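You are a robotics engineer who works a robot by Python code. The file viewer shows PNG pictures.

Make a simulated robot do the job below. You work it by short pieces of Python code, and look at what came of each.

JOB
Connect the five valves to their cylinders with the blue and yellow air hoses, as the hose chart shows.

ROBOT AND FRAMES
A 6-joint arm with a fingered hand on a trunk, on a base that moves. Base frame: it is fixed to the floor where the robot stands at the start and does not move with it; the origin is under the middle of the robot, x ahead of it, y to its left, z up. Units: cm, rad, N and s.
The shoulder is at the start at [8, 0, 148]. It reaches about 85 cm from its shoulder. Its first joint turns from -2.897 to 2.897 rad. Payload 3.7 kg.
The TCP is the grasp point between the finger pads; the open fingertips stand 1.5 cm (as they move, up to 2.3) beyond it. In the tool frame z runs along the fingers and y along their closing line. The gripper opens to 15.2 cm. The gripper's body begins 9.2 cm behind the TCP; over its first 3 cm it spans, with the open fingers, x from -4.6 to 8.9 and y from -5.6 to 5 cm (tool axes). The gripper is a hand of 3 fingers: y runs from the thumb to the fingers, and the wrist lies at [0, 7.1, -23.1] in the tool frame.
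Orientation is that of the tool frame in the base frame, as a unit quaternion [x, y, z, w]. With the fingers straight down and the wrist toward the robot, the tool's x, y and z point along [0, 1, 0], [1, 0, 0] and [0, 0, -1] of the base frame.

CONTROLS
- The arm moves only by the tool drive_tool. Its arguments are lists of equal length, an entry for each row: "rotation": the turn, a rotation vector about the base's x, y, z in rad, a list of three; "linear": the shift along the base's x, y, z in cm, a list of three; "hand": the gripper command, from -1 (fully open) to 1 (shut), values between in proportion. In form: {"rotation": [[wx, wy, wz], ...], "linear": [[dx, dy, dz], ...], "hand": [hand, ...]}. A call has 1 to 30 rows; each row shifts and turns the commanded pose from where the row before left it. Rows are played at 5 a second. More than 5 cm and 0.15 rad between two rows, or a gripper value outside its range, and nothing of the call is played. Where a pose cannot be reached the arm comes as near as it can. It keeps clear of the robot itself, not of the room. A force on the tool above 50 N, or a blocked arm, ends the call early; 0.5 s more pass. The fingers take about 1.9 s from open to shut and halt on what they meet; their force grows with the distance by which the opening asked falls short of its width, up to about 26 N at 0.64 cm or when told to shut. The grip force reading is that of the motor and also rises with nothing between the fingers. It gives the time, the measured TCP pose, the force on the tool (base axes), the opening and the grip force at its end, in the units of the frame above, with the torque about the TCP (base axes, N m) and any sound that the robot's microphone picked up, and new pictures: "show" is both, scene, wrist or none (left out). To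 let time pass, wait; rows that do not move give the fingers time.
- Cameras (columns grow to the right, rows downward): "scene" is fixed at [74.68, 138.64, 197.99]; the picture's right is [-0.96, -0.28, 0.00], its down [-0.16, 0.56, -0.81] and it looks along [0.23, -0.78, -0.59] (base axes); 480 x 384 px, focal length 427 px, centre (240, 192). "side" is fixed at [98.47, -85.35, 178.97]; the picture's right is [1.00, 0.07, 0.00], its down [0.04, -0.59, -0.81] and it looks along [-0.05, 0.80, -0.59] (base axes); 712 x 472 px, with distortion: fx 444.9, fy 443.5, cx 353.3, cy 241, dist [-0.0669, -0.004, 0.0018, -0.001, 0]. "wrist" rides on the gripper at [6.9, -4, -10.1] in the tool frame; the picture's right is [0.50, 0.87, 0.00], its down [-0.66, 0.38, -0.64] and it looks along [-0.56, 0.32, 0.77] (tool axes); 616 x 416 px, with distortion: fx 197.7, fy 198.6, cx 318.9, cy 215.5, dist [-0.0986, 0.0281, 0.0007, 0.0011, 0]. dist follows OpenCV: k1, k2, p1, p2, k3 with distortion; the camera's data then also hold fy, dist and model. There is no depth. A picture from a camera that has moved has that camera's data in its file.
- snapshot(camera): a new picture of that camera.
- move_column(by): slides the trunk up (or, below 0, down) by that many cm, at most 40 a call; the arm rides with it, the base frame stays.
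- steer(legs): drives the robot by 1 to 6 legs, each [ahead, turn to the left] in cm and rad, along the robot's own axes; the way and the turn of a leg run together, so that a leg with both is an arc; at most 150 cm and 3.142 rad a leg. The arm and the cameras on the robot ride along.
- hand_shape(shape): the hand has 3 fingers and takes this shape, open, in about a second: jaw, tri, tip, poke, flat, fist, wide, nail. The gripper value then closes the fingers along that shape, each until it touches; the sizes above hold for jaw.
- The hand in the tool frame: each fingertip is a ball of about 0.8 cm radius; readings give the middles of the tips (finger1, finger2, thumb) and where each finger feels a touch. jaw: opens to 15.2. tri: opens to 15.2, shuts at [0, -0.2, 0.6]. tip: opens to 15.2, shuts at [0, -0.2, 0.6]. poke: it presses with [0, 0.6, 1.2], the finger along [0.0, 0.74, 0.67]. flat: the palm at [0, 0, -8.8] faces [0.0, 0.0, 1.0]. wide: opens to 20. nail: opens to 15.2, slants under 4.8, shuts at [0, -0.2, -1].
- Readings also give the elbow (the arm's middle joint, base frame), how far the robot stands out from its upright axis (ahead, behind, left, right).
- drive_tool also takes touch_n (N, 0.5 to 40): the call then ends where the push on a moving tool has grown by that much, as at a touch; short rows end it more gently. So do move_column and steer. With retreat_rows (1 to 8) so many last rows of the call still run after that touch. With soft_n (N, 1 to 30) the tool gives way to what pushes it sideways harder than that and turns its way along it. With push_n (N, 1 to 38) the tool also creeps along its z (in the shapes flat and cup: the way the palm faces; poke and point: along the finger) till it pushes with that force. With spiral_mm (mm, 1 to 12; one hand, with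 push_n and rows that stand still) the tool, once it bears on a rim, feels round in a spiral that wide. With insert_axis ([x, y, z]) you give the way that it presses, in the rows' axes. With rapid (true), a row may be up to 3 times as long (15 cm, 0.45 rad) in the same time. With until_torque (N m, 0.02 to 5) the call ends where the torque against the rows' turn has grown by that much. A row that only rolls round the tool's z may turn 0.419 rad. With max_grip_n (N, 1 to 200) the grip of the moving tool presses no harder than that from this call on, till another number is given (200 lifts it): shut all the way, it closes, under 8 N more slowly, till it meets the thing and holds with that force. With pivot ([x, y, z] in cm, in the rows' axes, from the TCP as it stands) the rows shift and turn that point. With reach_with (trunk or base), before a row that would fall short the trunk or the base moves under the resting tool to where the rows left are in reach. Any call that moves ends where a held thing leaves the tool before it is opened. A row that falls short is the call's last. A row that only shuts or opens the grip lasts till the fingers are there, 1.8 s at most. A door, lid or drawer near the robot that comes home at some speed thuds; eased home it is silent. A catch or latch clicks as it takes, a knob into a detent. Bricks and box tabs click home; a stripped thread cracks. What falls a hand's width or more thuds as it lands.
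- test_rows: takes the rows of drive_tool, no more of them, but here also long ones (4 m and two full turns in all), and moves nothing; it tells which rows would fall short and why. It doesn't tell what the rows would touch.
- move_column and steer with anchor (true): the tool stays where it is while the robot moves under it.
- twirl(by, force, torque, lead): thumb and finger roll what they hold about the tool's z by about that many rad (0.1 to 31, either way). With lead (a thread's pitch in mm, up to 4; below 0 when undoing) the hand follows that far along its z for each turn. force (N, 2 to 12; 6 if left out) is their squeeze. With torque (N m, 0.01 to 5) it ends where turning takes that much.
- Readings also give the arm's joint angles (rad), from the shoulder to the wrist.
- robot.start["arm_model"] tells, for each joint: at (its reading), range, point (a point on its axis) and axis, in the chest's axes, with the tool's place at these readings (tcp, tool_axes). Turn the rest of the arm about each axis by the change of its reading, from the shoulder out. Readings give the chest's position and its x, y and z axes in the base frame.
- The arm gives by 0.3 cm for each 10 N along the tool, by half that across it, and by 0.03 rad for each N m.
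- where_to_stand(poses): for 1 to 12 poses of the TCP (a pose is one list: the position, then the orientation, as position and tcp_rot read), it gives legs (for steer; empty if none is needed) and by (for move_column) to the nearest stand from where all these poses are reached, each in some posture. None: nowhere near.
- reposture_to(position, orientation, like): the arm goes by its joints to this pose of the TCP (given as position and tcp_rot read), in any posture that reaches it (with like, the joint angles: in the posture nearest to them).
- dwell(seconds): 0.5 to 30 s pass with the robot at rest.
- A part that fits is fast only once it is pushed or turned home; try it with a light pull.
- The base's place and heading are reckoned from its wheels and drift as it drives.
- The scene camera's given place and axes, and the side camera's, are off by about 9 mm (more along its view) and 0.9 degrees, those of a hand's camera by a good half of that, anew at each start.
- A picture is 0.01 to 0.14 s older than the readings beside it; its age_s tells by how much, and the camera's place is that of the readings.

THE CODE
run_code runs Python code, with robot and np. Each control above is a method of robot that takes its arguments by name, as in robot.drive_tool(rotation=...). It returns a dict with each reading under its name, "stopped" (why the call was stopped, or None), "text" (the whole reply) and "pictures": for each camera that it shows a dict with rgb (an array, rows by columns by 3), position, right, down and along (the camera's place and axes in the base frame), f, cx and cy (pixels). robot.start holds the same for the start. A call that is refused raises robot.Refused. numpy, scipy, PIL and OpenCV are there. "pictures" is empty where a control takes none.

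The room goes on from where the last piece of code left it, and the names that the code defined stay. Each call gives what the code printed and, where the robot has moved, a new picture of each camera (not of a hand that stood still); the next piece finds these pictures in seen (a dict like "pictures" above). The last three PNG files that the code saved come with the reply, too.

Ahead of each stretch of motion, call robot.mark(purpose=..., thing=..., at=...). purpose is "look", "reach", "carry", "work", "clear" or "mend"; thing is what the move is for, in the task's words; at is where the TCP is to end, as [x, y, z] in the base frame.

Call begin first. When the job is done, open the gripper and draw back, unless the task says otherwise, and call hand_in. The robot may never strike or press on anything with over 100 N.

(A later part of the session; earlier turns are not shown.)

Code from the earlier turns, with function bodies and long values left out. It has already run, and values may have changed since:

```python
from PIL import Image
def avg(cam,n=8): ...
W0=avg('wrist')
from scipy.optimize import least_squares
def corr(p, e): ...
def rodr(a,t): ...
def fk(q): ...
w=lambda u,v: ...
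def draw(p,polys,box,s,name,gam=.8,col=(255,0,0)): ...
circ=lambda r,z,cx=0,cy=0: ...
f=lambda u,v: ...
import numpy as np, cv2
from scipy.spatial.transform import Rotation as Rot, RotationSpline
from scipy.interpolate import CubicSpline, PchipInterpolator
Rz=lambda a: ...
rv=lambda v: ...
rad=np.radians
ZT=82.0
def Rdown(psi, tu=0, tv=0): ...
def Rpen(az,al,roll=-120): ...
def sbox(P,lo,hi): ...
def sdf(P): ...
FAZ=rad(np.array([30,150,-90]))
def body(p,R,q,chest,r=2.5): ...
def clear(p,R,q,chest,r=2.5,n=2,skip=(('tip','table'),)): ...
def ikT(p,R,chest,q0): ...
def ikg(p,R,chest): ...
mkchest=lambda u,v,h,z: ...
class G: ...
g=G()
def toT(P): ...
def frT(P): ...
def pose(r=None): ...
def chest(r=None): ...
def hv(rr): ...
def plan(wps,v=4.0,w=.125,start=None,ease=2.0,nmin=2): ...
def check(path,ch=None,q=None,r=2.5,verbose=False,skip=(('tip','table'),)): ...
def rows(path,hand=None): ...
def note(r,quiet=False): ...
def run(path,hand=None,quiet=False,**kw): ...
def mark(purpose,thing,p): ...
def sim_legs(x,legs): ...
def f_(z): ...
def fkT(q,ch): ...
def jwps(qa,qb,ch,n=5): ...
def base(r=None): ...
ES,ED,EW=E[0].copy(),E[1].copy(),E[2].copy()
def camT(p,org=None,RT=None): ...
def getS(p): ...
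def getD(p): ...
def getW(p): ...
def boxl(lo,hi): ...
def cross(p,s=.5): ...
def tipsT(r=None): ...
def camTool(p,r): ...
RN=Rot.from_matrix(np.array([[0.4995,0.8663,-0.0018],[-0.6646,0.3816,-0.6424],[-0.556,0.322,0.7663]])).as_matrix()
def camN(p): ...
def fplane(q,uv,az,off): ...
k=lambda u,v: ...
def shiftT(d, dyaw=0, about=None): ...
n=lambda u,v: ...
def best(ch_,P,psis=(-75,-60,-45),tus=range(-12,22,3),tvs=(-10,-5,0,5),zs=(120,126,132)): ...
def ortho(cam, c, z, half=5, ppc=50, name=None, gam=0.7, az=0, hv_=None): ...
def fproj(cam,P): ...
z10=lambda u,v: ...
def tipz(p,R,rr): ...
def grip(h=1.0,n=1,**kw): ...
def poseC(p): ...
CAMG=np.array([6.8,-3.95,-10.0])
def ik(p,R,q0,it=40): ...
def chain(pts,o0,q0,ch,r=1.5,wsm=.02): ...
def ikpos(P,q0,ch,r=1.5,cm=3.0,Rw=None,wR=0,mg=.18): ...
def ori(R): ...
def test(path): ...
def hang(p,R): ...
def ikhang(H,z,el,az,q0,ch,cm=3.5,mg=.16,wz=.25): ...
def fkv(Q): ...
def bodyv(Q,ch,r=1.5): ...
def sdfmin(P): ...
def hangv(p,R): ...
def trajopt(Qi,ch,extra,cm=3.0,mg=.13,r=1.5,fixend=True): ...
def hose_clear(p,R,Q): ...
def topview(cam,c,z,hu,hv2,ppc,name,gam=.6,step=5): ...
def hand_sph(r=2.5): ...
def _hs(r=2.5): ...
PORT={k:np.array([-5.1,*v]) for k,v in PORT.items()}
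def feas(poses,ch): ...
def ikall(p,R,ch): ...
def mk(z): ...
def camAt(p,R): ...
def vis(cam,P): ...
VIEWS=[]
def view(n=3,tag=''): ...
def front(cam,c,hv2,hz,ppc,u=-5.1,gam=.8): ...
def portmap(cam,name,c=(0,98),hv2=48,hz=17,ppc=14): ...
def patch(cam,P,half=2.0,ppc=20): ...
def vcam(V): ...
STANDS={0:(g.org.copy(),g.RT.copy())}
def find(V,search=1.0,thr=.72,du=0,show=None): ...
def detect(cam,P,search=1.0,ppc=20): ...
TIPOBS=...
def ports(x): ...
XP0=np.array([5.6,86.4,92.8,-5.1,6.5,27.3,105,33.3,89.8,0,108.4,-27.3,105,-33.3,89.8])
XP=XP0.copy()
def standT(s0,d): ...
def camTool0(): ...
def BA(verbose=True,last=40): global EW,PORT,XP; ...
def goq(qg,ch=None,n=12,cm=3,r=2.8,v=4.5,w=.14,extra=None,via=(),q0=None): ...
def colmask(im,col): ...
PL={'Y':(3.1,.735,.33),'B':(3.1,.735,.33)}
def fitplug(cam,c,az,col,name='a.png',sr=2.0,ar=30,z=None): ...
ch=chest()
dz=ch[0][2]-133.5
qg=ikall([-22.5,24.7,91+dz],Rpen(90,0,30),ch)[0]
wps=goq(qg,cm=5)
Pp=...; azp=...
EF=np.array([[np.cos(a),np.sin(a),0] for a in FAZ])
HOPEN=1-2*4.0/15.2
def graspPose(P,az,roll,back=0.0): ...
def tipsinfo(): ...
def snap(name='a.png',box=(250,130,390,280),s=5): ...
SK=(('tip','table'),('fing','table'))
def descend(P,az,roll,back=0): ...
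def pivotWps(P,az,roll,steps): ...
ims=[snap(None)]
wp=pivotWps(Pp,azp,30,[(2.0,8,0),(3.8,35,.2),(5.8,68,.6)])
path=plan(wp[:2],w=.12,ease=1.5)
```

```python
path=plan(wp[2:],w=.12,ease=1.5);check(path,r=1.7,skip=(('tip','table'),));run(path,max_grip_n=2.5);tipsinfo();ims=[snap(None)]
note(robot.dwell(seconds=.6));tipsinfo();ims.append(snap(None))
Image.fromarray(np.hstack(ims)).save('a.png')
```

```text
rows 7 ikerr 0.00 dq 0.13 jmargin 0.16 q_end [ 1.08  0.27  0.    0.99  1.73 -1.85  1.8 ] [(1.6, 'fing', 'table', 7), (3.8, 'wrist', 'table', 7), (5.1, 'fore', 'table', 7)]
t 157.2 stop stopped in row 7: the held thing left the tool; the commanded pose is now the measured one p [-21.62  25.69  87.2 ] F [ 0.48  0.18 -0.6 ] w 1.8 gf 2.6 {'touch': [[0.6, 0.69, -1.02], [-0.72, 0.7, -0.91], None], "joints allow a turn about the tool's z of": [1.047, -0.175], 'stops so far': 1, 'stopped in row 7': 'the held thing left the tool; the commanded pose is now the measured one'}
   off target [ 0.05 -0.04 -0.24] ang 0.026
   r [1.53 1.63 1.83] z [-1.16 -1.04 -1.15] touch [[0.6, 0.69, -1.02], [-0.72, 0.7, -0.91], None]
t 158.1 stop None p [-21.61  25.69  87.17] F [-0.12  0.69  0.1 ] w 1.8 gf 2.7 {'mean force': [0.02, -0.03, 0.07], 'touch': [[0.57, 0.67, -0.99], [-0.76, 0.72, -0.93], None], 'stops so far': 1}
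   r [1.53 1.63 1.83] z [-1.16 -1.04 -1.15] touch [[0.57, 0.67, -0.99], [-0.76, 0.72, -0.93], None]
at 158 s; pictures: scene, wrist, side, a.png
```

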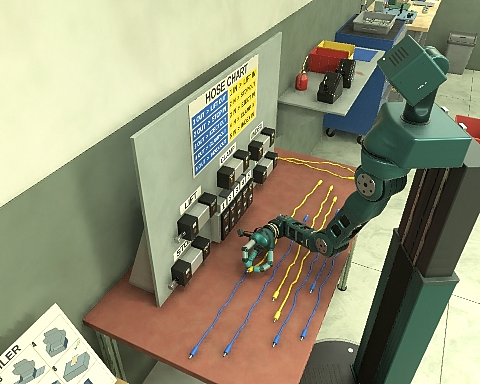

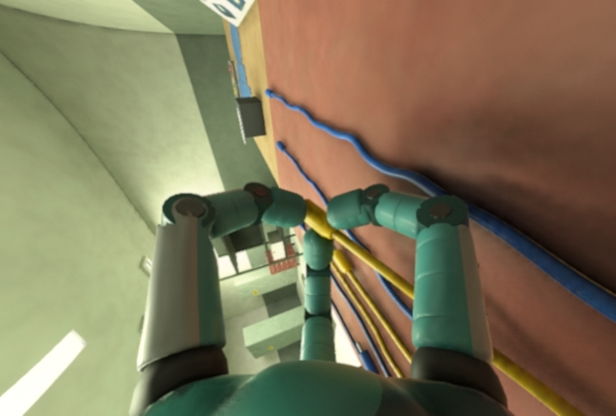

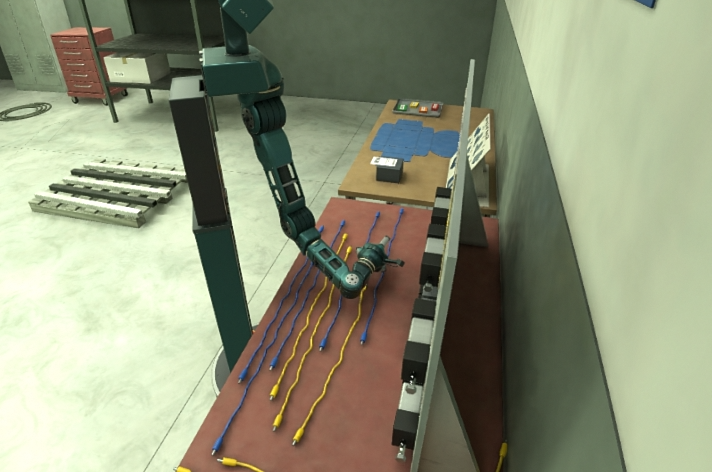

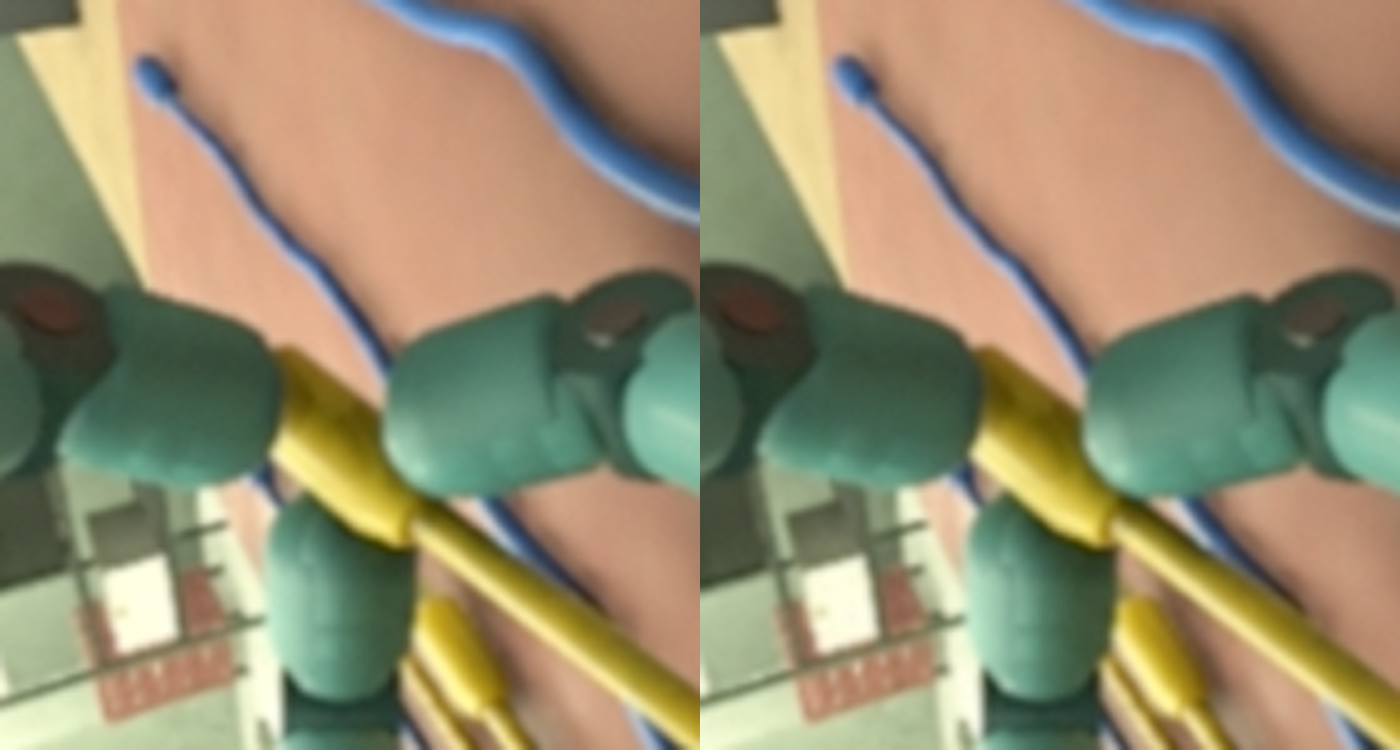

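```python
r=grip(1.0,n=4,max_grip_n=8);tipsinfo();ims=[snap(None)]
Image.fromarray(np.hstack(ims)).save('a.png')
```

```text
t 161.2 stop None p [-21.61  25.68  87.17] F [0.26 0.25 0.6 ] w 1.53 gf 7.9 {'mean force': [-0.01, -0.03, -0.34], 'touch': [[0.58, 0.74, -0.98], [-0.68, 0.59, -0.77], None], "joints allow a turn about the tool's z of": [1.047, -0.175], 'stops so far': 1}
   tips [[1.15, 0.75, -1.04], [-1.32, 0.68, -1.07], [-0.05, -1.29, -1.29]]
   r [1.37 1.48 1.29] z [-1.04 -1.07 -1.29] touch [[0.58, 0.74, -0.98], [-0.68, 0.59, -0.77], None]
at 161 s; pictures: scene, wrist, side, a.png
```

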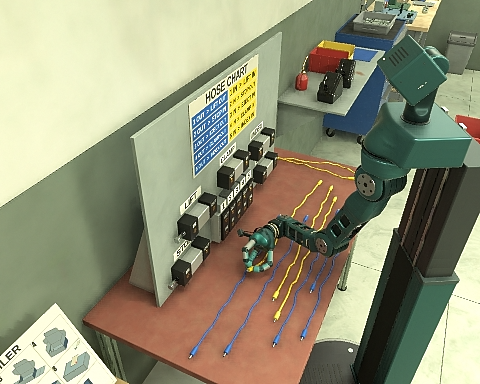

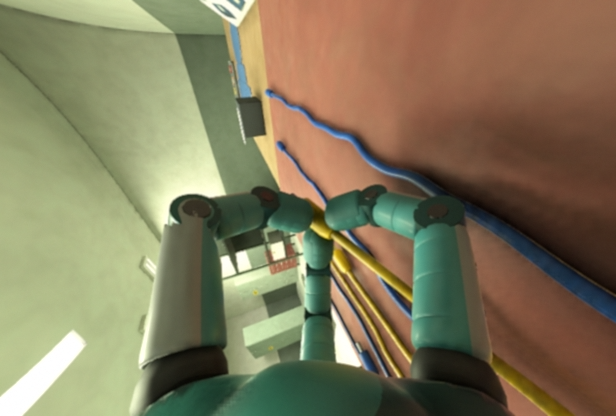

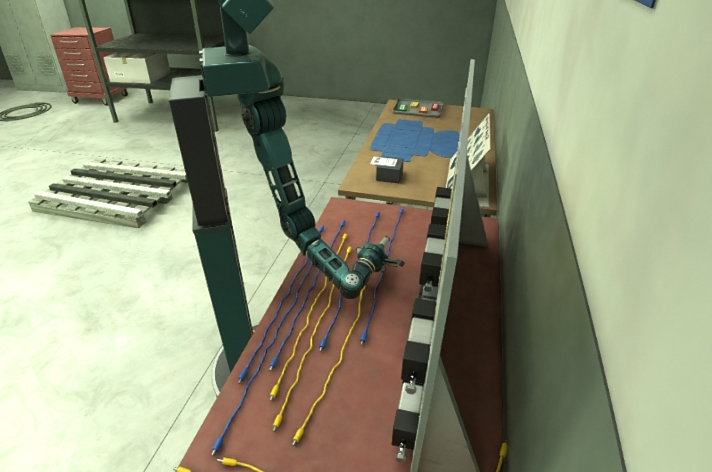

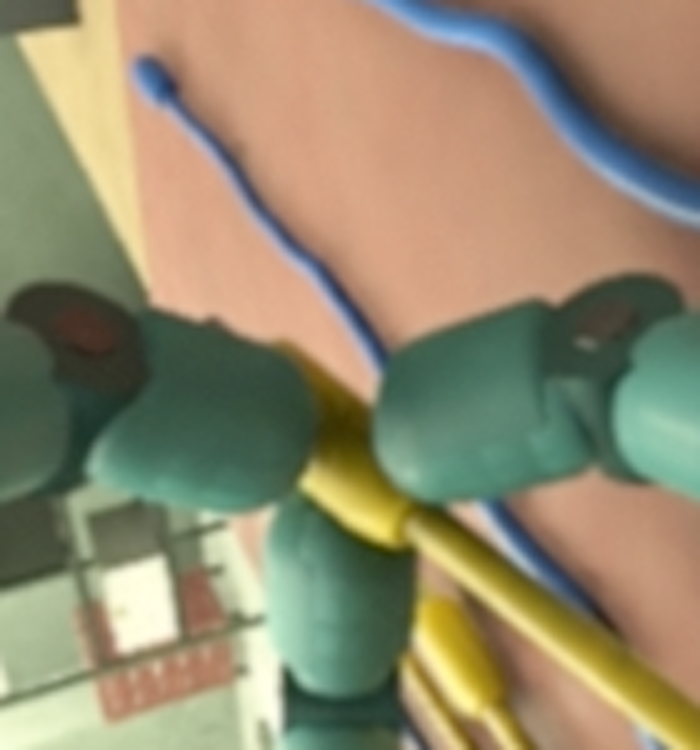

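```python
c,Rc=chest()
def penPose(P,az,al,roll=-120,ahead=0.0,h=None):
    # TCP pose that puts the pinch point (between the two lower tips) at P+ahead*d
    R=Rpen(az,al,roll);top=Rpen(az,al,0)[:,1]*-1;d=np.array([np.cos(rad(az)),np.sin(rad(az)),0])
    c_=np.array(P,float)+ahead*d
    if h is not None:c_[2]=h
    return c_-.6*R[:,2]+.85*top,R
g.shape='jaw'
for z in(133.5,140,147):
  ch=(np.r_[c[:2],z],Rc);print('chest',z)
  for nm,(u,v,az) in dict(Y3L=(-22,24.7,90),Y3L50=(-22,24.7,50),Y2L=(-33,29,90),B5L=(-18.8,60.7,90),B4L=(-27.6,54.7,90),B5R=(-18.7,-8.9,-90),Y3R=(-25,-30,-90),Y2R=(-33,-20,-90)).items():
    o=[]
    for roll in(-120,0):
        p,R=penPose([u,v,82.8],az,57,roll);s=ikall(p,R,ch);o.append((s[0][3:],clear(p,R,s[0],ch,2.4,n=1,skip=SK)[0]) if s else None)
    print('  ',nm,*o)
  for k in('STOP OUT','STOP IN','LIFT OUT','1IN','3IN'):
    p,R=penPose(PORT[k],0,57,-120,-2.2);s=ikall(p,R,ch);print('  ',k,s and (s[0],clear(p,R,s[0],ch,1.5,n=2)))
g.shape='nail'
```

```text
chest 133.5
   Y3L None None
   Y3L50 None (array([ 1.5 ,  1.7 , -1.54,  1.36]), (3.9, 'wrist', 'table'))
   Y2L None None
   B5L (array([ 0.65,  0.74, -1.68, -0.41]), (3.3, 'wrist', 'LIFT')) (array([ 0.69,  1.86, -1.26,  1.07]), (3.9, 'wrist', 'table'))
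   B4L (array([ 1.38,  0.78, -1.93, -0.23]), (4.0, 'palm', 'table')) (array([ 1.29,  1.77, -1.27,  1.3 ]), (3.9, 'wrist', 'table'))
   B5R (array([ 1.57, -0.29, -0.91,  2.01]), (4.0, 'palm', 'table')) (array([ 0.9 , -1.75, -1.44, -1.21]), (3.9, 'wrist', 'table'))
   Y3R (array([ 1.18,  0.25, -0.78,  1.27]), (4.0, 'palm', 'table')) (array([ 0.54, -2.09, -1.01, -0.88]), (3.9, 'wrist', 'table'))
   Y2R (array([ 1.73,  0.23, -0.92,  1.29]), (4.0, 'palm', 'table')) (array([ 1.33, -1.88, -0.96, -1.21]), (3.9, 'wrist', 'table'))
   STOP OUT (array([ 0.55,  0.06,  0.  ,  1.87,  0.62, -1.39,  0.77]), [(-0.1, 'tip', 'STOP'), (0.8, 'fing', 'STOP')])
   STOP IN (array([ 0.16,  0.13,  0.  ,  1.79,  0.39, -1.2 ,  1.1 ]), [(-0.1, 'tip', 'STOP'), (0.8, 'fing', 'STOP')])
   LIFT OUT (array([ 0.74,  0.32,  0.  ,  2.2 ,  0.76, -1.94,  1.02]), [(-0.1, 'tip', 'LIFT'), (0.8, 'fing', 'LIFT')])
   1IN (array([ 1.  ,  0.16,  0.  ,  1.62,  0.79, -1.56,  0.35]), [(-0.1, 'tip', 'valves'), (0.8, 'fing', 'valves')])
   3IN (array([ 1.24,  0.35,  0.  ,  1.34,  0.82, -1.67,  0.12]), [(-0.1, 'tip', 'valves'), (0.8, 'fing', 'valves')])
chest 140
   Y3L (array([ 0.74,  0.29, -1.99, -1.16]), (4.0, 'palm', 'table')) None
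   Y3L50 (array([ 1.39,  0.67, -1.92, -0.52]), (4.0, 'palm', 'table')) (array([ 1.12,  1.7 , -1.58,  1.08]), (3.9, 'wrist', 'table'))
   Y2L None None
   B5L None None
   B4L (array([ 1.06,  0.73, -1.73, -0.42]), (4.0, 'palm', 'table')) (array([ 0.84,  1.86, -1.35,  0.97]), (3.9, 'wrist', 'table'))
   B5R (array([ 1.28, -0.37, -0.67,  2.12]), (4.0, 'palm', 'table')) None
   Y3R (array([ 0.79,  0.38, -0.48,  1.11]), (4.0, 'palm', 'table')) None
   Y2R (array([ 1.45,  0.3 , -0.68,  1.2 ]), (4.0, 'palm', 'table')) (array([ 0.89, -2.06, -1.09, -0.87]), (3.9, 'wrist', 'table'))
   STOP OUT (array([ 0.55,  0.04,  0.  ,  1.65,  0.66, -1.2 ,  0.62]), [(-0.1, 'tip', 'STOP'), (0.8, 'fing', 'STOP')])
   STOP IN (array([ 0.16,  0.11,  0.  ,  1.57,  0.44, -0.98,  0.99]), [(-0.1, 'tip', 'STOP'), (0.8, 'fing', 'STOP')])
   LIFT OUT (array([ 0.74,  0.19,  0.  ,  2.08,  0.72, -1.76,  0.85]), [(-0.1, 'tip', 'LIFT'), (0.8, 'fing', 'LIFT')])
   1IN (array([ 1.  ,  0.17,  0.  ,  1.37,  0.81, -1.38,  0.17]), [(-0.1, 'tip', 'valves'), (0.8, 'fing', 'valves')])
   3IN (array([ 1.24,  0.39,  0.  ,  1.04,  0.82, -1.48, -0.08]), [(-0.1, 'tip', 'valves'), (0.8, 'fing', 'valves')])
chest 147
   Y3L None None
   Y3L50 (array([ 0.97,  0.62, -1.67, -0.72]), (4.0, 'palm', 'table')) None
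   Y2L (array([ 0.97,  0.29, -1.89, -1.17]), (4.0, 'palm', 'table')) None
   B5L None None
   B4L None None
   B5R (array([ 0.8 , -0.69, -0.36,  2.49]), (4.0, 'palm', 'table')) None
   Y3R None None
   Y2R (array([ 1.05,  0.5 , -0.39,  0.97]), (4.0, 'palm', 'table')) None
   STOP OUT (array([ 0.55,  0.07,  0.  ,  1.34,  0.75, -0.99,  0.42]), [(-0.1, 'tip', 'STOP'), (0.8, 'fing', 'STOP')])
   STOP IN (array([ 0.16,  0.15,  0.  ,  1.25,  0.55, -0.73,  0.82]), [(-0.1, 'tip', 'STOP'), (0.8, 'fing', 'STOP')])
   LIFT OUT (array([ 0.74,  0.1 ,  0.  ,  1.91,  0.7 , -1.56,  0.68]), [(-0.1, 'tip', 'LIFT'), (0.8, 'fing', 'LIFT')])
   1IN (array([ 1.  ,  0.25,  0.  ,  0.97,  0.88, -1.17, -0.08]), [(-0.1, 'tip', 'valves'), (0.8, 'fing', 'valves')])
   3IN []
at 161 s; pictures: none, as the robot has not moved
```

```python
import inspect
import time
p,R=pose();print(p,R,chest(),base())
print(SK,HOPEN,ZT,PL,PORT.keys())
q0=np.array(g.r['joint angles'])
for zc in (133.6,140):
    ch=chest();ch=(np.array([ch[0][0],ch[0][1],zc]),ch[1])
    for az in (20,35,50,65,80):
        P=np.array([-21.5,25,82.75])
        pp,RR=penPose(P,az,57,-120,-.65)
        qs=ikall(pp,RR,ch)
        print(zc,az,np.round(qs,2))
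    pp,RR=penPose(PORT['STOP OUT']-[1.55,0,0] if 'STOP OUT' in PORT else None,0,57,-120,-.65);print('ins',np.round(ikall(pp,RR,ch),2))
```

```text
[-21.61  25.68  87.17] [[ 0.87 -0.5   0.  ]
 [-0.2  -0.34  0.92]
 [-0.46 -0.79 -0.4 ]] (array([-62.98,  17.27, 133.68]), array([[ 0.87, -0.5 ,  0.  ],
       [ 0.5 ,  0.87, -0.  ],
       [-0.  ,  0.  ,  1.  ]])) [-62.98  17.27   0.52]
(('tip', 'table'), ('fing', 'table')) 0.4736842105263158 82.0 {'Y': (3.1, 0.735, 0.33), 'B': (3.1, 0.735, 0.33)} dict_keys(['1IN', '1OUT', '2IN', '2OUT', '3IN', '3OUT', '4IN', '4OUT', '5IN', '5OUT', 'LIFT IN', 'LIFT OUT', 'STOP IN', 'STOP OUT', 'CLAMP IN', 'CLAMP OUT', 'INDEX IN', 'INDEX OUT', 'EJECT IN', 'EJECT OUT'])
133.6 20 [[ 0.92 -0.25  0.    1.94  0.82 -1.69  0.09]]
133.6 35 [[ 0.99 -0.11  0.    1.82  0.81 -1.94 -0.13]]
133.6 50 []
133.6 65 []
133.6 80 []
ins [[ 0.55  0.06  0.    1.87  0.62 -1.39  0.77]]
140 20 [[ 0.92 -0.23  0.    1.68  0.81 -1.52 -0.08]]
140 35 [[ 0.99 -0.09  0.    1.55  0.76 -1.76 -0.31]]
140 50 [[ 1.    0.06  0.    1.38  0.67 -1.92 -0.53]]
140 65 []
140 80 []
ins [[ 0.55  0.04  0.    1.65  0.66 -1.2   0.62]]
at 161 s; pictures: none, as the robot has not moved
```

```python
W=avg('wrist',3);Image.fromarray(cv2.resize((255*(W['rgb']/255.)**.8).astype(np.uint8),None,fx=2,fy=2,interpolation=cv2.INTER_CUBIC)).save('a.png')
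D=avg('side',6);Image.fromarray(cv2.resize(D['rgb'],None,fx=2,fy=2,interpolation=cv2.INTER_CUBIC)).save('b.png')
S=avg('scene',6);Image.fromarray(cv2.resize(S['rgb'],None,fx=2.5,fy=2.5,interpolation=cv2.INTER_CUBIC)).save('c.png')
```

```text
at 161 s; pictures: a.png, b.png, c.png
```

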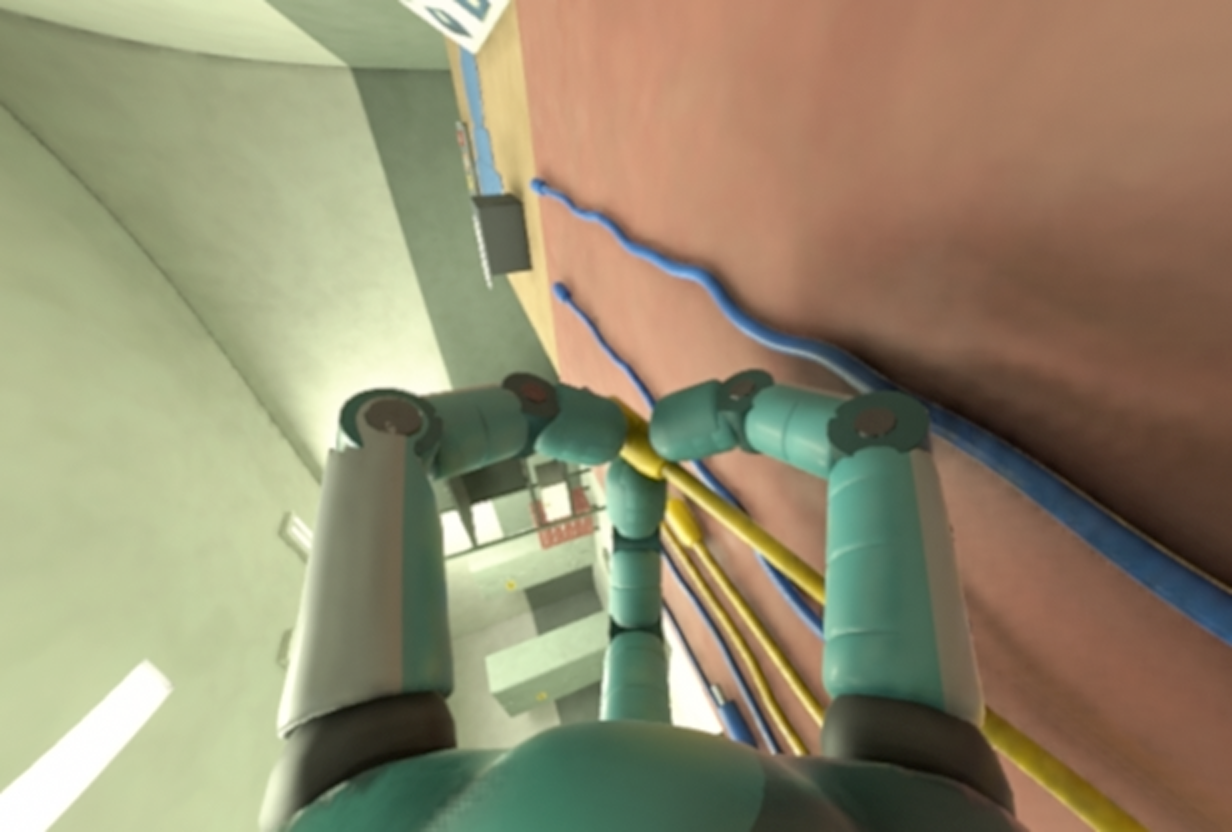

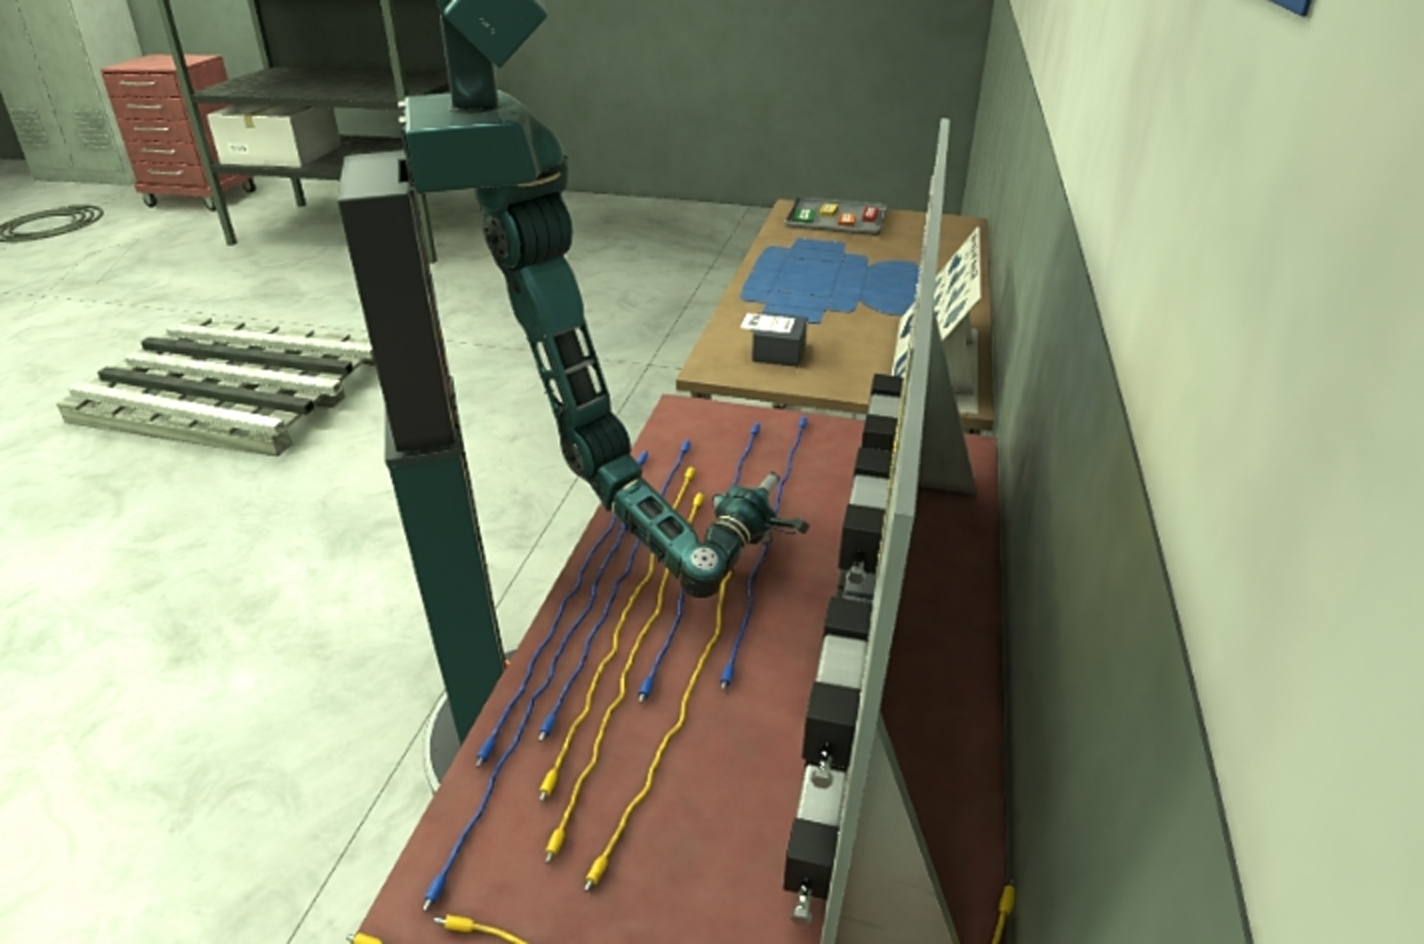

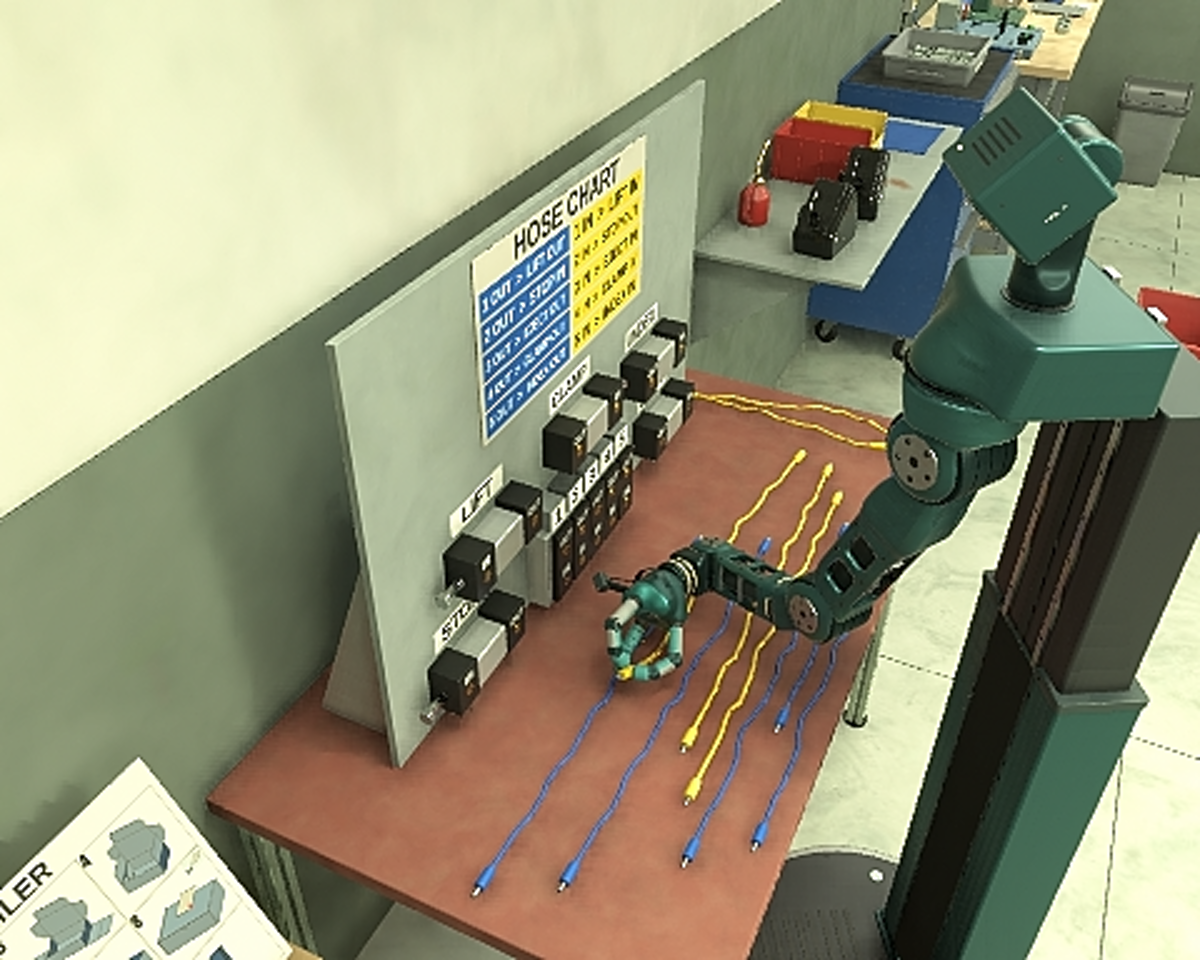

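```python
loc=np.array([-0.05,0.66,-0.9])
R1=Rpen(38,47,0);c1=np.array([-22.3,24.3,83.2]);p1=c1-R1@loc
R_m=Rpen(48,50,5);p_m=np.array([-22.2,24.4,85.0])-R_m@loc
path=plan([(p_m,R_m),(p1,R1,1.5)]);check(path,r=1.5,skip=SK);print(len(path),g.ok);test(path)
```

```text
rows 9 ikerr 0.00 dq 0.15 jmargin 0.19 q_end [ 1.03 -0.27  0.    1.73  1.56 -1.16  1.48] [(4.1, 'wrist', 'table', 0), (4.9, 'palm', 'table', 9), (5.4, 'fore', 'table', 0)]
2 True
every row is in reach
at 161 s; pictures: scene, wrist, side
```

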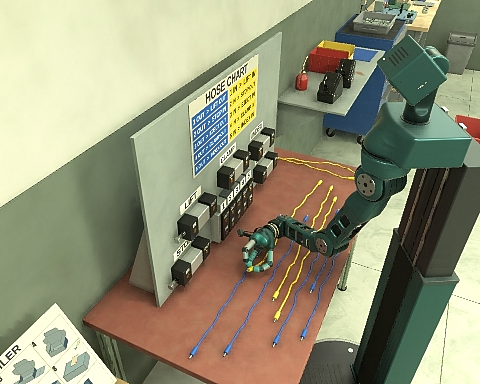

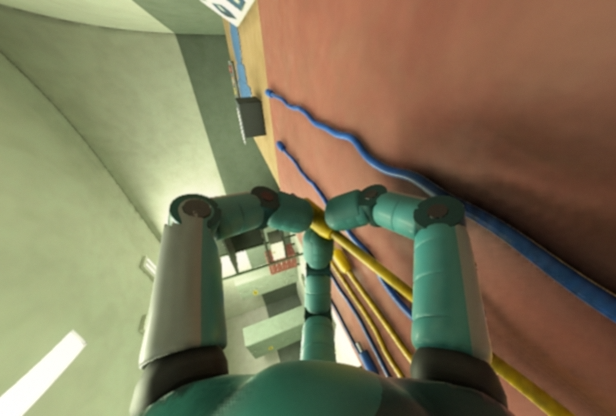

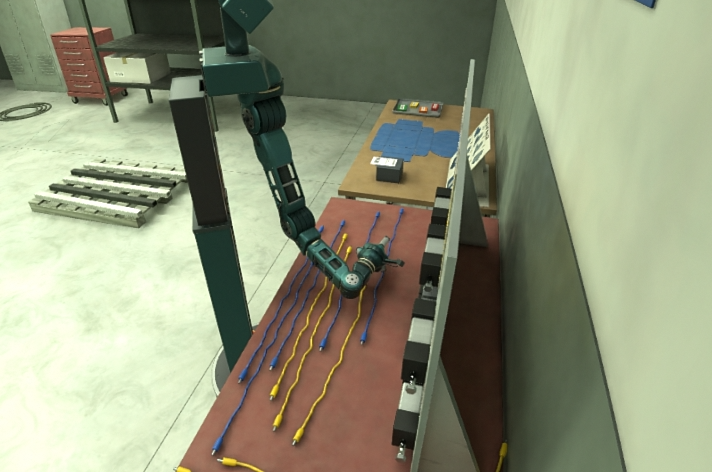

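```python
mark('mend','yellow hose plug (set down to regrip)',p1)
run(path)
print(hv(2.1))
r=grip(hv(2.1),n=2)
snap('a.png',(230,130,430,300),5);print(tipsT())
```

```text
t 163.3 stop None p [-21.42  24.81  83.17] F [1.16 1.52 3.4 ] w 1.49 gf 8.0 {'touch': [[0.59, 0.67, -1.03], [-0.65, 0.61, -0.81], [-0.06, -0.69, -0.57]], "joints allow a turn about the tool's z of": [0.873, -1.92], 'stops so far': 1}
   off target [-0.02 -0.13  0.1 ] ang 0.004
0.6578947368421053
t 165.3 stop None p [-21.45  24.86  83.28] F [ 0.54 -0.21  5.3 ] w 2.78 gf 0.1 {'mean force': [0.44, -0.35, 3.52], 'touch': [[3.91, 2.96, -1.09], [-3.81, 2.78, -1.0], None], "joints allow a turn about the tool's z of": [0.873, -1.745], 'stops so far': 1}
   tips [[2.03, 1.08, -1.02], [-1.91, 1.01, -0.97], [-0.03, -2.21, -1.01]]
[[-21.37  22.35  83.2 ]
 [-23.73  25.51  83.19]
 [-20.87  25.38  85.58]]
at 165 s; pictures: scene, wrist, side, a.png
```

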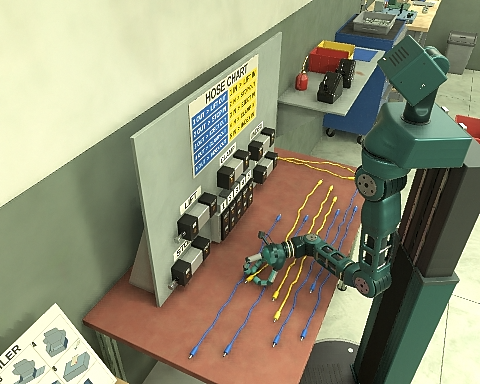

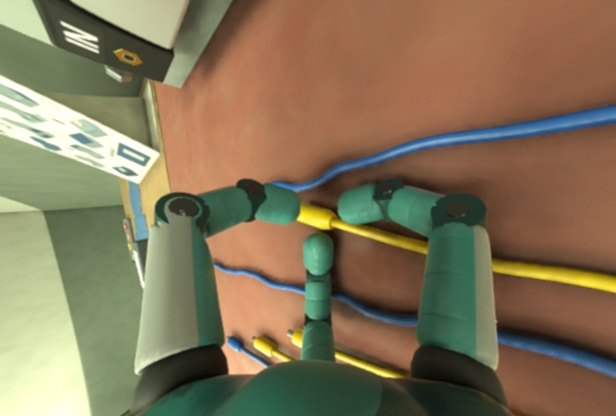

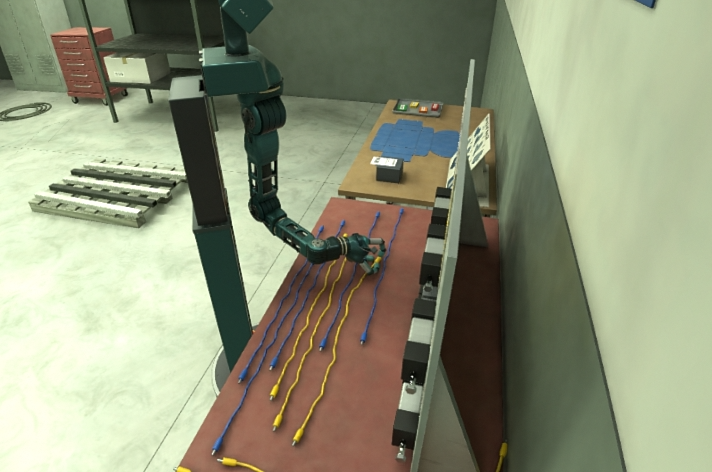

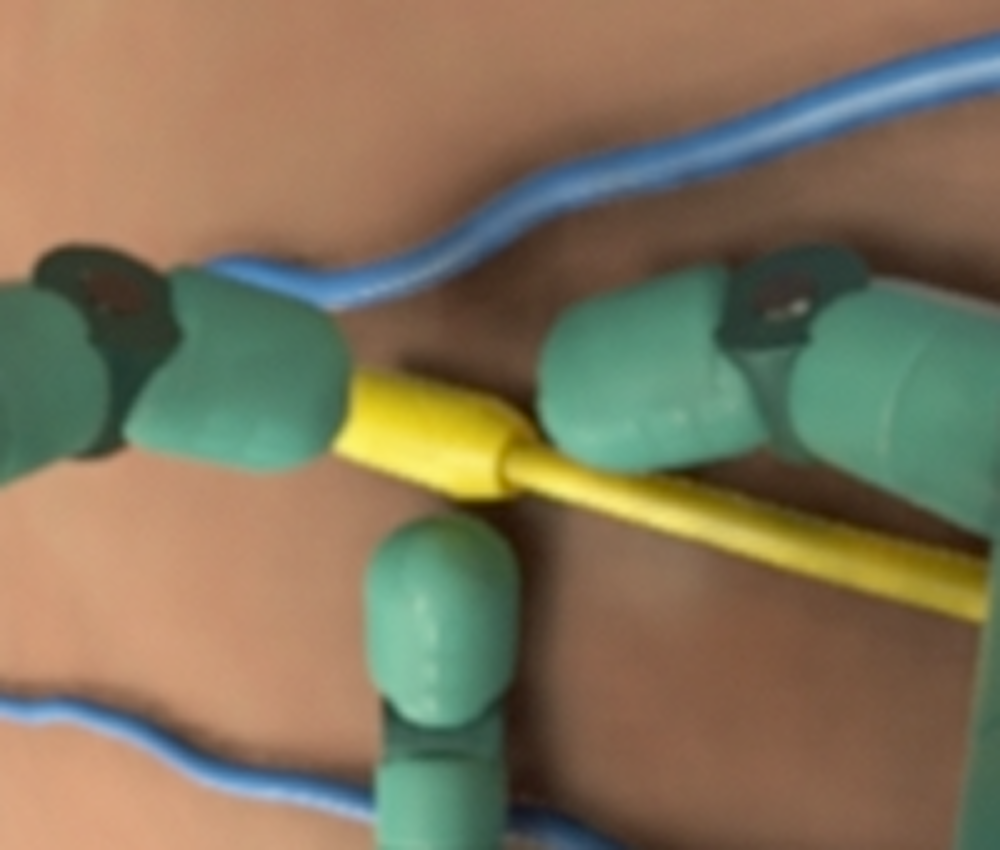

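```python
cam=getW(avg('wrist',3))
P,az=fitplug(cam,[-22.3,24.6],55,'Y')
topview(cam,[-24,22],82.5,9,9,45,'b.png',step=2)
for zc in (133.6,140,144,147.5):
    ch=chest();ch=(np.array([ch[0][0],ch[0][1],zc]),ch[1])
    for a in (az-15,az-8,az):
        pp,RR=penPose(P,a,57,-120,-.65)
        print(zc,a,np.round(ikall(pp,RR,ch),2))
    pp,RR=penPose(PORT['STOP OUT']-[1.55,0,0],0,57,-120,-.65);print('ins',np.round(ikall(pp,RR,ch),2))
```

```text
plug [-21.86  25.46  82.73] az 72 score 0.86
133.6 57.0 []
133.6 64.0 []
133.6 72.0 []
ins [[ 0.55  0.06  0.    1.87  0.62 -1.39  0.77]]
140 57.0 [[ 0.98  0.12  0.    1.31  0.62 -1.97 -0.62]]
140 64.0 []
140 72.0 []
ins [[ 0.55  0.04  0.    1.65  0.66 -1.2   0.62]]
144 57.0 [[ 0.98  0.17  0.    1.08  0.58 -1.82 -0.73]]
144 64.0 [[ 0.96  0.25  0.    0.96  0.52 -1.85 -0.84]]
144 72.0 [[ 0.93  0.35  0.    0.8   0.44 -1.84 -0.96]]
ins [[ 0.55  0.05  0.    1.49  0.7  -1.08  0.52]]
147.5 57.0 [[ 0.98  0.25  0.    0.8   0.56 -1.66 -0.84]]
147.5 64.0 [[ 0.96  0.36  0.    0.62  0.5  -1.64 -0.95]]
147.5 72.0 []
ins [[ 0.55  0.08  0.    1.32  0.76 -0.97  0.4 ]]
at 165 s; pictures: a.png, b.png
```

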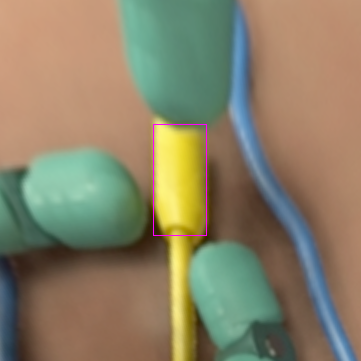

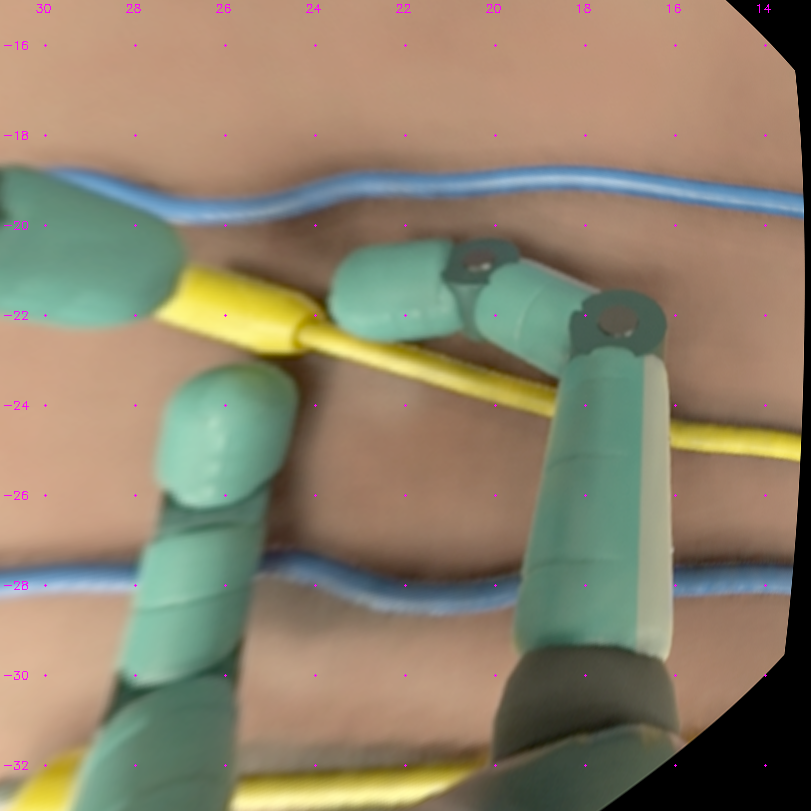

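```python
def Rx_(a): return Rot.from_rotvec([rad(a),0,0]).as_matrix()
def insPose(port,al=57,roll=0,phi=0,ahead=-.65,depth=0):
    Pc=PORT[port]-[1.55-depth,0,0];pp,RR=penPose(Pc,0,al,roll,ahead)
    return Pc+Rx_(phi)@(pp-Pc),Rx_(phi)@RR
ch=chest();q0=np.array(g.r['joint angles'])
pp,RR=penPose(P,az,57,0,-.65);q,e=ikT(pp,RR,ch,q0);print('pick',np.round(q,2),e,clear(pp,RR,q,ch,r=2.9,skip=SK))
for port in ('STOP OUT','STOP IN','LIFT IN','LIFT OUT','1IN','2IN','2OUT','1OUT'):
  for phi in (-40,-20,0,20,40):
    pp,RR=insPose(port,57,0,phi);q,e=ikT(pp,RR,ch,q0)
    print(port,phi,np.round(q,2),'%.2f'%e,clear(pp,RR,q,ch,r=1.6,n=3,skip=SK))
```

```text
pick [ 1.13  0.14  0.    1.18  1.62 -1.88  1.34] 0.0008857929731452476 [(3.8, 'wrist', 'table'), (3.9, 'palm', 'table')]
STOP OUT -40 [ 0.15 -0.06  0.    1.6   1.17  0.32  1.26] 0.00 [(0.8, 'fing', 'STOP'), (1.2, 'tip', 'STOP'), (5.9, 'fing', 'LIFT')]
STOP OUT -20 [ 0.23 -0.09  0.    1.68  1.21  0.27  1.56] 0.00 [(0.8, 'fing', 'STOP'), (1.2, 'tip', 'STOP'), (4.6, 'fing', 'LIFT')]
STOP OUT 0 [ 0.32 -0.11  0.    1.72  1.17  0.22  1.95] 0.00 [(0.9, 'fing', 'STOP'), (1.2, 'tip', 'STOP'), (4.2, 'fing', 'LIFT')]
STOP OUT 20 [ 0.42 -0.12  0.    1.71  0.99  0.17  2.49] 0.01 [(0.8, 'fing', 'STOP'), (1.2, 'tip', 'STOP'), (4.6, 'fing', 'LIFT')]
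STOP OUT 40 [ 0.57 -0.11  0.    1.67  2.86 -0.1   0.63] 9.37 [(1.0, 'fing', 'STOP'), (1.2, 'tip', 'STOP'), (5.9, 'fing', 'LIFT')]
STOP IN -40 [-0.21  0.15  0.    1.35  1.33  0.68  1.1 ] 0.01 [(0.8, 'fing', 'STOP'), (1.2, 'tip', 'STOP'), (6.1, 'fing', 'panel')]
STOP IN -20 [-0.16  0.1   0.    1.47  1.37  0.65  1.38] 0.00 [(0.8, 'fing', 'STOP'), (1.2, 'tip', 'STOP'), (4.6, 'fing', 'LIFT')]
STOP IN 0 [-0.09  0.05  0.    1.55  1.39  0.62  1.7 ] 0.00 [(0.9, 'fing', 'STOP'), (1.2, 'tip', 'STOP'), (4.2, 'fing', 'LIFT')]
STOP IN 20 [-0.02  0.01  0.    1.58  1.38  0.6   2.07] 0.01 [(0.8, 'fing', 'STOP'), (1.2, 'tip', 'STOP'), (4.6, 'fing', 'LIFT')]
STOP IN 40 [ 0.05 -0.02  0.    1.56  1.34  0.57  2.49] 0.00 [(0.8, 'fing', 'STOP'), (1.2, 'tip', 'STOP'), (5.9, 'fing', 'LIFT')]
LIFT IN -40 [-0.06  0.09  0.    2.03 -0.91 -0.66  3.  ] 4.78 [(0.8, 'fing', 'LIFT'), (1.2, 'tip', 'LIFT'), (6.1, 'fing', 'panel')]
LIFT IN -20 [-0.01  0.09  0.    2.12 -0.82 -0.69  3.  ] 11.29 [(0.9, 'fing', 'LIFT'), (1.2, 'tip', 'LIFT'), (6.1, 'fing', 'panel')]
LIFT IN 0 [ 0.06  0.08  0.    2.2  -0.72 -0.72  3.  ] 17.77 [(1.1, 'fing', 'LIFT'), (1.2, 'tip', 'LIFT'), (6.1, 'fing', 'panel')]
LIFT IN 20 [0.17 0.01 0.   2.18 2.43 0.62 0.92] 0.00 [(0.9, 'fing', 'LIFT'), (1.2, 'tip', 'LIFT'), (6.1, 'fing', 'panel')]
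LIFT IN 40 [ 0.25 -0.03  0.    2.16  2.46  0.58  1.26] 0.00 [(0.8, 'fing', 'LIFT'), (1.2, 'tip', 'LIFT'), (6.1, 'fing', 'panel')]
LIFT OUT -40 [ 0.37 -0.04  0.    2.19 -0.17 -0.48  2.58] 0.00 [(0.8, 'fing', 'LIFT'), (1.2, 'tip', 'LIFT'), (6.1, 'fing', 'panel')]
LIFT OUT -20 [ 0.46 -0.03  0.    2.23 -0.05 -0.51  2.83] 0.00 [(0.9, 'fing', 'LIFT'), (1.2, 'tip', 'LIFT'), (6.1, 'fing', 'panel')]
LIFT OUT 0 [ 0.56 -0.03  0.    2.24  0.07 -0.53  3.  ] 2.21 [(1.1, 'fing', 'LIFT'), (1.2, 'tip', 'LIFT'), (6.1, 'fing', 'panel')]
LIFT OUT 20 [ 0.67 -0.02  0.    2.24  0.21 -0.54  3.  ] 8.67 [(0.9, 'fing', 'LIFT'), (1.2, 'tip', 'LIFT'), (5.7, 'fing', 'valves')]
LIFT OUT 40 [ 0.78 -0.02  0.    2.21  0.36 -0.54  3.  ] 14.74 [(1.1, 'fing', 'LIFT'), (1.2, 'tip', 'LIFT'), (5.2, 'fing', 'CLAMP')]
1IN -40 [ 0.72 -0.08  0.    1.49  2.31 -0.37  0.12] 0.00 [(0.9, 'fing', 'valves'), (1.2, 'tip', 'valves'), (5.2, 'wrist', 'table')]
1IN -20 [ 0.81 -0.07  0.    1.54  2.17 -0.39  0.62] 0.00 [(0.9, 'fing', 'valves'), (1.2, 'tip', 'valves'), (6.2, 'fing', 'panel')]
1IN 0 [ 0.9  -0.05  0.    1.53  2.09 -0.43  1.06] 0.01 [(0.9, 'fing', 'valves'), (1.2, 'tip', 'valves'), (6.2, 'fing', 'panel')]
1IN 20 [ 0.98 -0.02  0.    1.48  2.06 -0.47  1.43] 0.00 [(0.9, 'fing', 'valves'), (1.2, 'tip', 'valves'), (6.2, 'fing', 'panel')]
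1IN 40 [ 1.05  0.03  0.    1.37  2.08 -0.52  1.74] 0.00 [(0.9, 'fing', 'valves'), (1.2, 'tip', 'valves'), (5.2, 'wrist', 'table')]
2IN -40 [ 0.92 -0.03  0.    1.44  2.05 -0.54  0.37] 0.00 [(0.9, 'fing', 'valves'), (1.2, 'tip', 'valves'), (5.2, 'wrist', 'table')]
2IN -20 [ 0.99 -0.01  0.    1.47  1.98 -0.56  0.81] 0.00 [(0.9, 'fing', 'valves'), (1.2, 'tip', 'valves'), (6.2, 'fing', 'panel')]
2IN 0 [ 1.07  0.02  0.    1.45  1.95 -0.59  1.2 ] 0.00 [(0.9, 'fing', 'valves'), (1.2, 'tip', 'valves'), (6.2, 'fing', 'panel')]
2IN 20 [ 1.14  0.07  0.    1.37  1.95 -0.62  1.54] 0.00 [(0.9, 'fing', 'valves'), (1.2, 'tip', 'valves'), (6.2, 'fing', 'panel')]
2IN 40 [ 1.2   0.13  0.    1.25  1.99 -0.66  1.82] 0.00 [(0.9, 'fing', 'valves'), (1.2, 'tip', 'valves'), (5.2, 'wrist', 'table')]
2OUT -40 [ 0.92 -0.06  0.    1.72  1.61 -0.47  0.87] 0.00 [(0.9, 'fing', 'valves'), (1.2, 'tip', 'valves'), (6.1, 'fing', 'CLAMP')]
2OUT -20 [ 0.99 -0.04  0.    1.74  1.57 -0.51  1.28] 0.00 [(0.9, 'fing', 'valves'), (1.2, 'tip', 'valves'), (4.6, 'fing', 'CLAMP')]
2OUT 0 [ 1.07  0.    0.    1.72  1.57 -0.54  1.65] 0.00 [(0.9, 'fing', 'valves'), (1.2, 'tip', 'valves'), (4.2, 'fing', 'CLAMP')]
2OUT 20 [ 1.14  0.04  0.    1.65  1.59 -0.57  1.97] 0.00 [(0.9, 'fing', 'valves'), (1.2, 'tip', 'valves'), (4.6, 'fing', 'CLAMP')]
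2OUT 40 [ 1.2   0.09  0.    1.55  1.65 -0.6   2.24] 0.01 [(0.9, 'fing', 'valves'), (1.2, 'tip', 'valves'), (5.9, 'fing', 'CLAMP')]
1OUT -40 [ 0.72 -0.11  0.    1.77  1.62 -0.27  0.85] 0.00 [(0.9, 'fing', 'valves'), (1.2, 'tip', 'valves'), (3.6, 'fing', 'LIFT')]
1OUT -20 [ 0.81 -0.1   0.    1.8   1.53 -0.32  1.3 ] 0.00 [(0.9, 'fing', 'valves'), (1.2, 'tip', 'valves'), (4.1, 'fing', 'LIFT')]
1OUT 0 [ 0.9  -0.07  0.    1.79  1.52 -0.37  1.67] 0.00 [(0.9, 'fing', 'valves'), (1.2, 'tip', 'valves'), (4.5, 'fing', 'CLAMP')]
1OUT 20 [ 0.98 -0.04  0.    1.74  1.56 -0.41  1.99] 0.00 [(0.9, 'fing', 'valves'), (1.2, 'tip', 'valves'), (4.6, 'fing', 'CLAMP')]
1OUT 40 [ 1.05 -0.01  0.    1.66  1.62 -0.45  2.26] 0.00 [(0.9, 'fing', 'valves'), (1.2, 'tip', 'valves'), (5.9, 'fing', 'CLAMP')]
at 165 s; pictures: none, as the robot has not moved
```

```python
p,R=pose()
mark('clear','yellow hose plug',p+[0,0,10.4])
note(robot.move_column(by=10.4))
note(robot.hand_shape(shape='jaw'));g.shape='jaw';g.hand=-1.0
print(chest(),hv(2.9),hv(2.5),g.r['fingertips'])
cam=getW(avg('wrist',3));P,az=fitplug(cam,[-21.9,25.4],72,'Y')
pp,RR=penPose(P,az,57,-120,-.7)
wps=[(pp+[0,0,6.5]-2*RR[:,2],Rpen(az-15,47,-100)),(pp+[0,0,2.2]-.5*RR[:,2],RR)]
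path=plan(wps);check(path,r=3,skip=SK);test(path)
```

```text
t 167.2 stop None p [-21.44  24.82  93.59] F [1.32 0.02 0.6 ] w 2.67 gf 0.1 {'stops so far': 1}
t 168.1 stop None p [-21.45  24.81  93.56] F [-0.14 -0.94 -0.1 ] w 14.54 gf 0.1 {'stops so far': 1}
(array([-63.  ,  17.2 , 143.88]), array([[ 0.87, -0.5 ,  0.  ],
       [ 0.5 ,  0.87,  0.  ],
       [ 0.  ,  0.  ,  1.  ]])) 0.44736842105263164 0.5526315789473684 [[7.15, 4.09, 0.62], [-7.13, 4.08, 0.73], [0.04, -8.26, 0.63]]
plug [-21.81  25.89  82.73] az 74 score 0.93
rows 23 ikerr 8.05 dq 0.20 jmargin 0.00 q_end [ 0.93  0.32  0.    0.97  0.44 -1.97 -0.93] [(6.4, 'palm', 'table', 23), (11.1, 'flange', 'table', 23), (11.2, 'wrist', 'valves', 23)]
would fall short: row 11, 12, 13, 14, 15, 16, 17, 18, 19, 20, 21, 22 (row 11: joint 5 at its end (1 is at the shoulder); short by 0.2 cm and 0.105 rad; another posture of the arm reaches the last pose; with reach_with the robot looks for a place from which the rows are in reach)
at 168 s; pictures: scene, wrist, side, a.png
```

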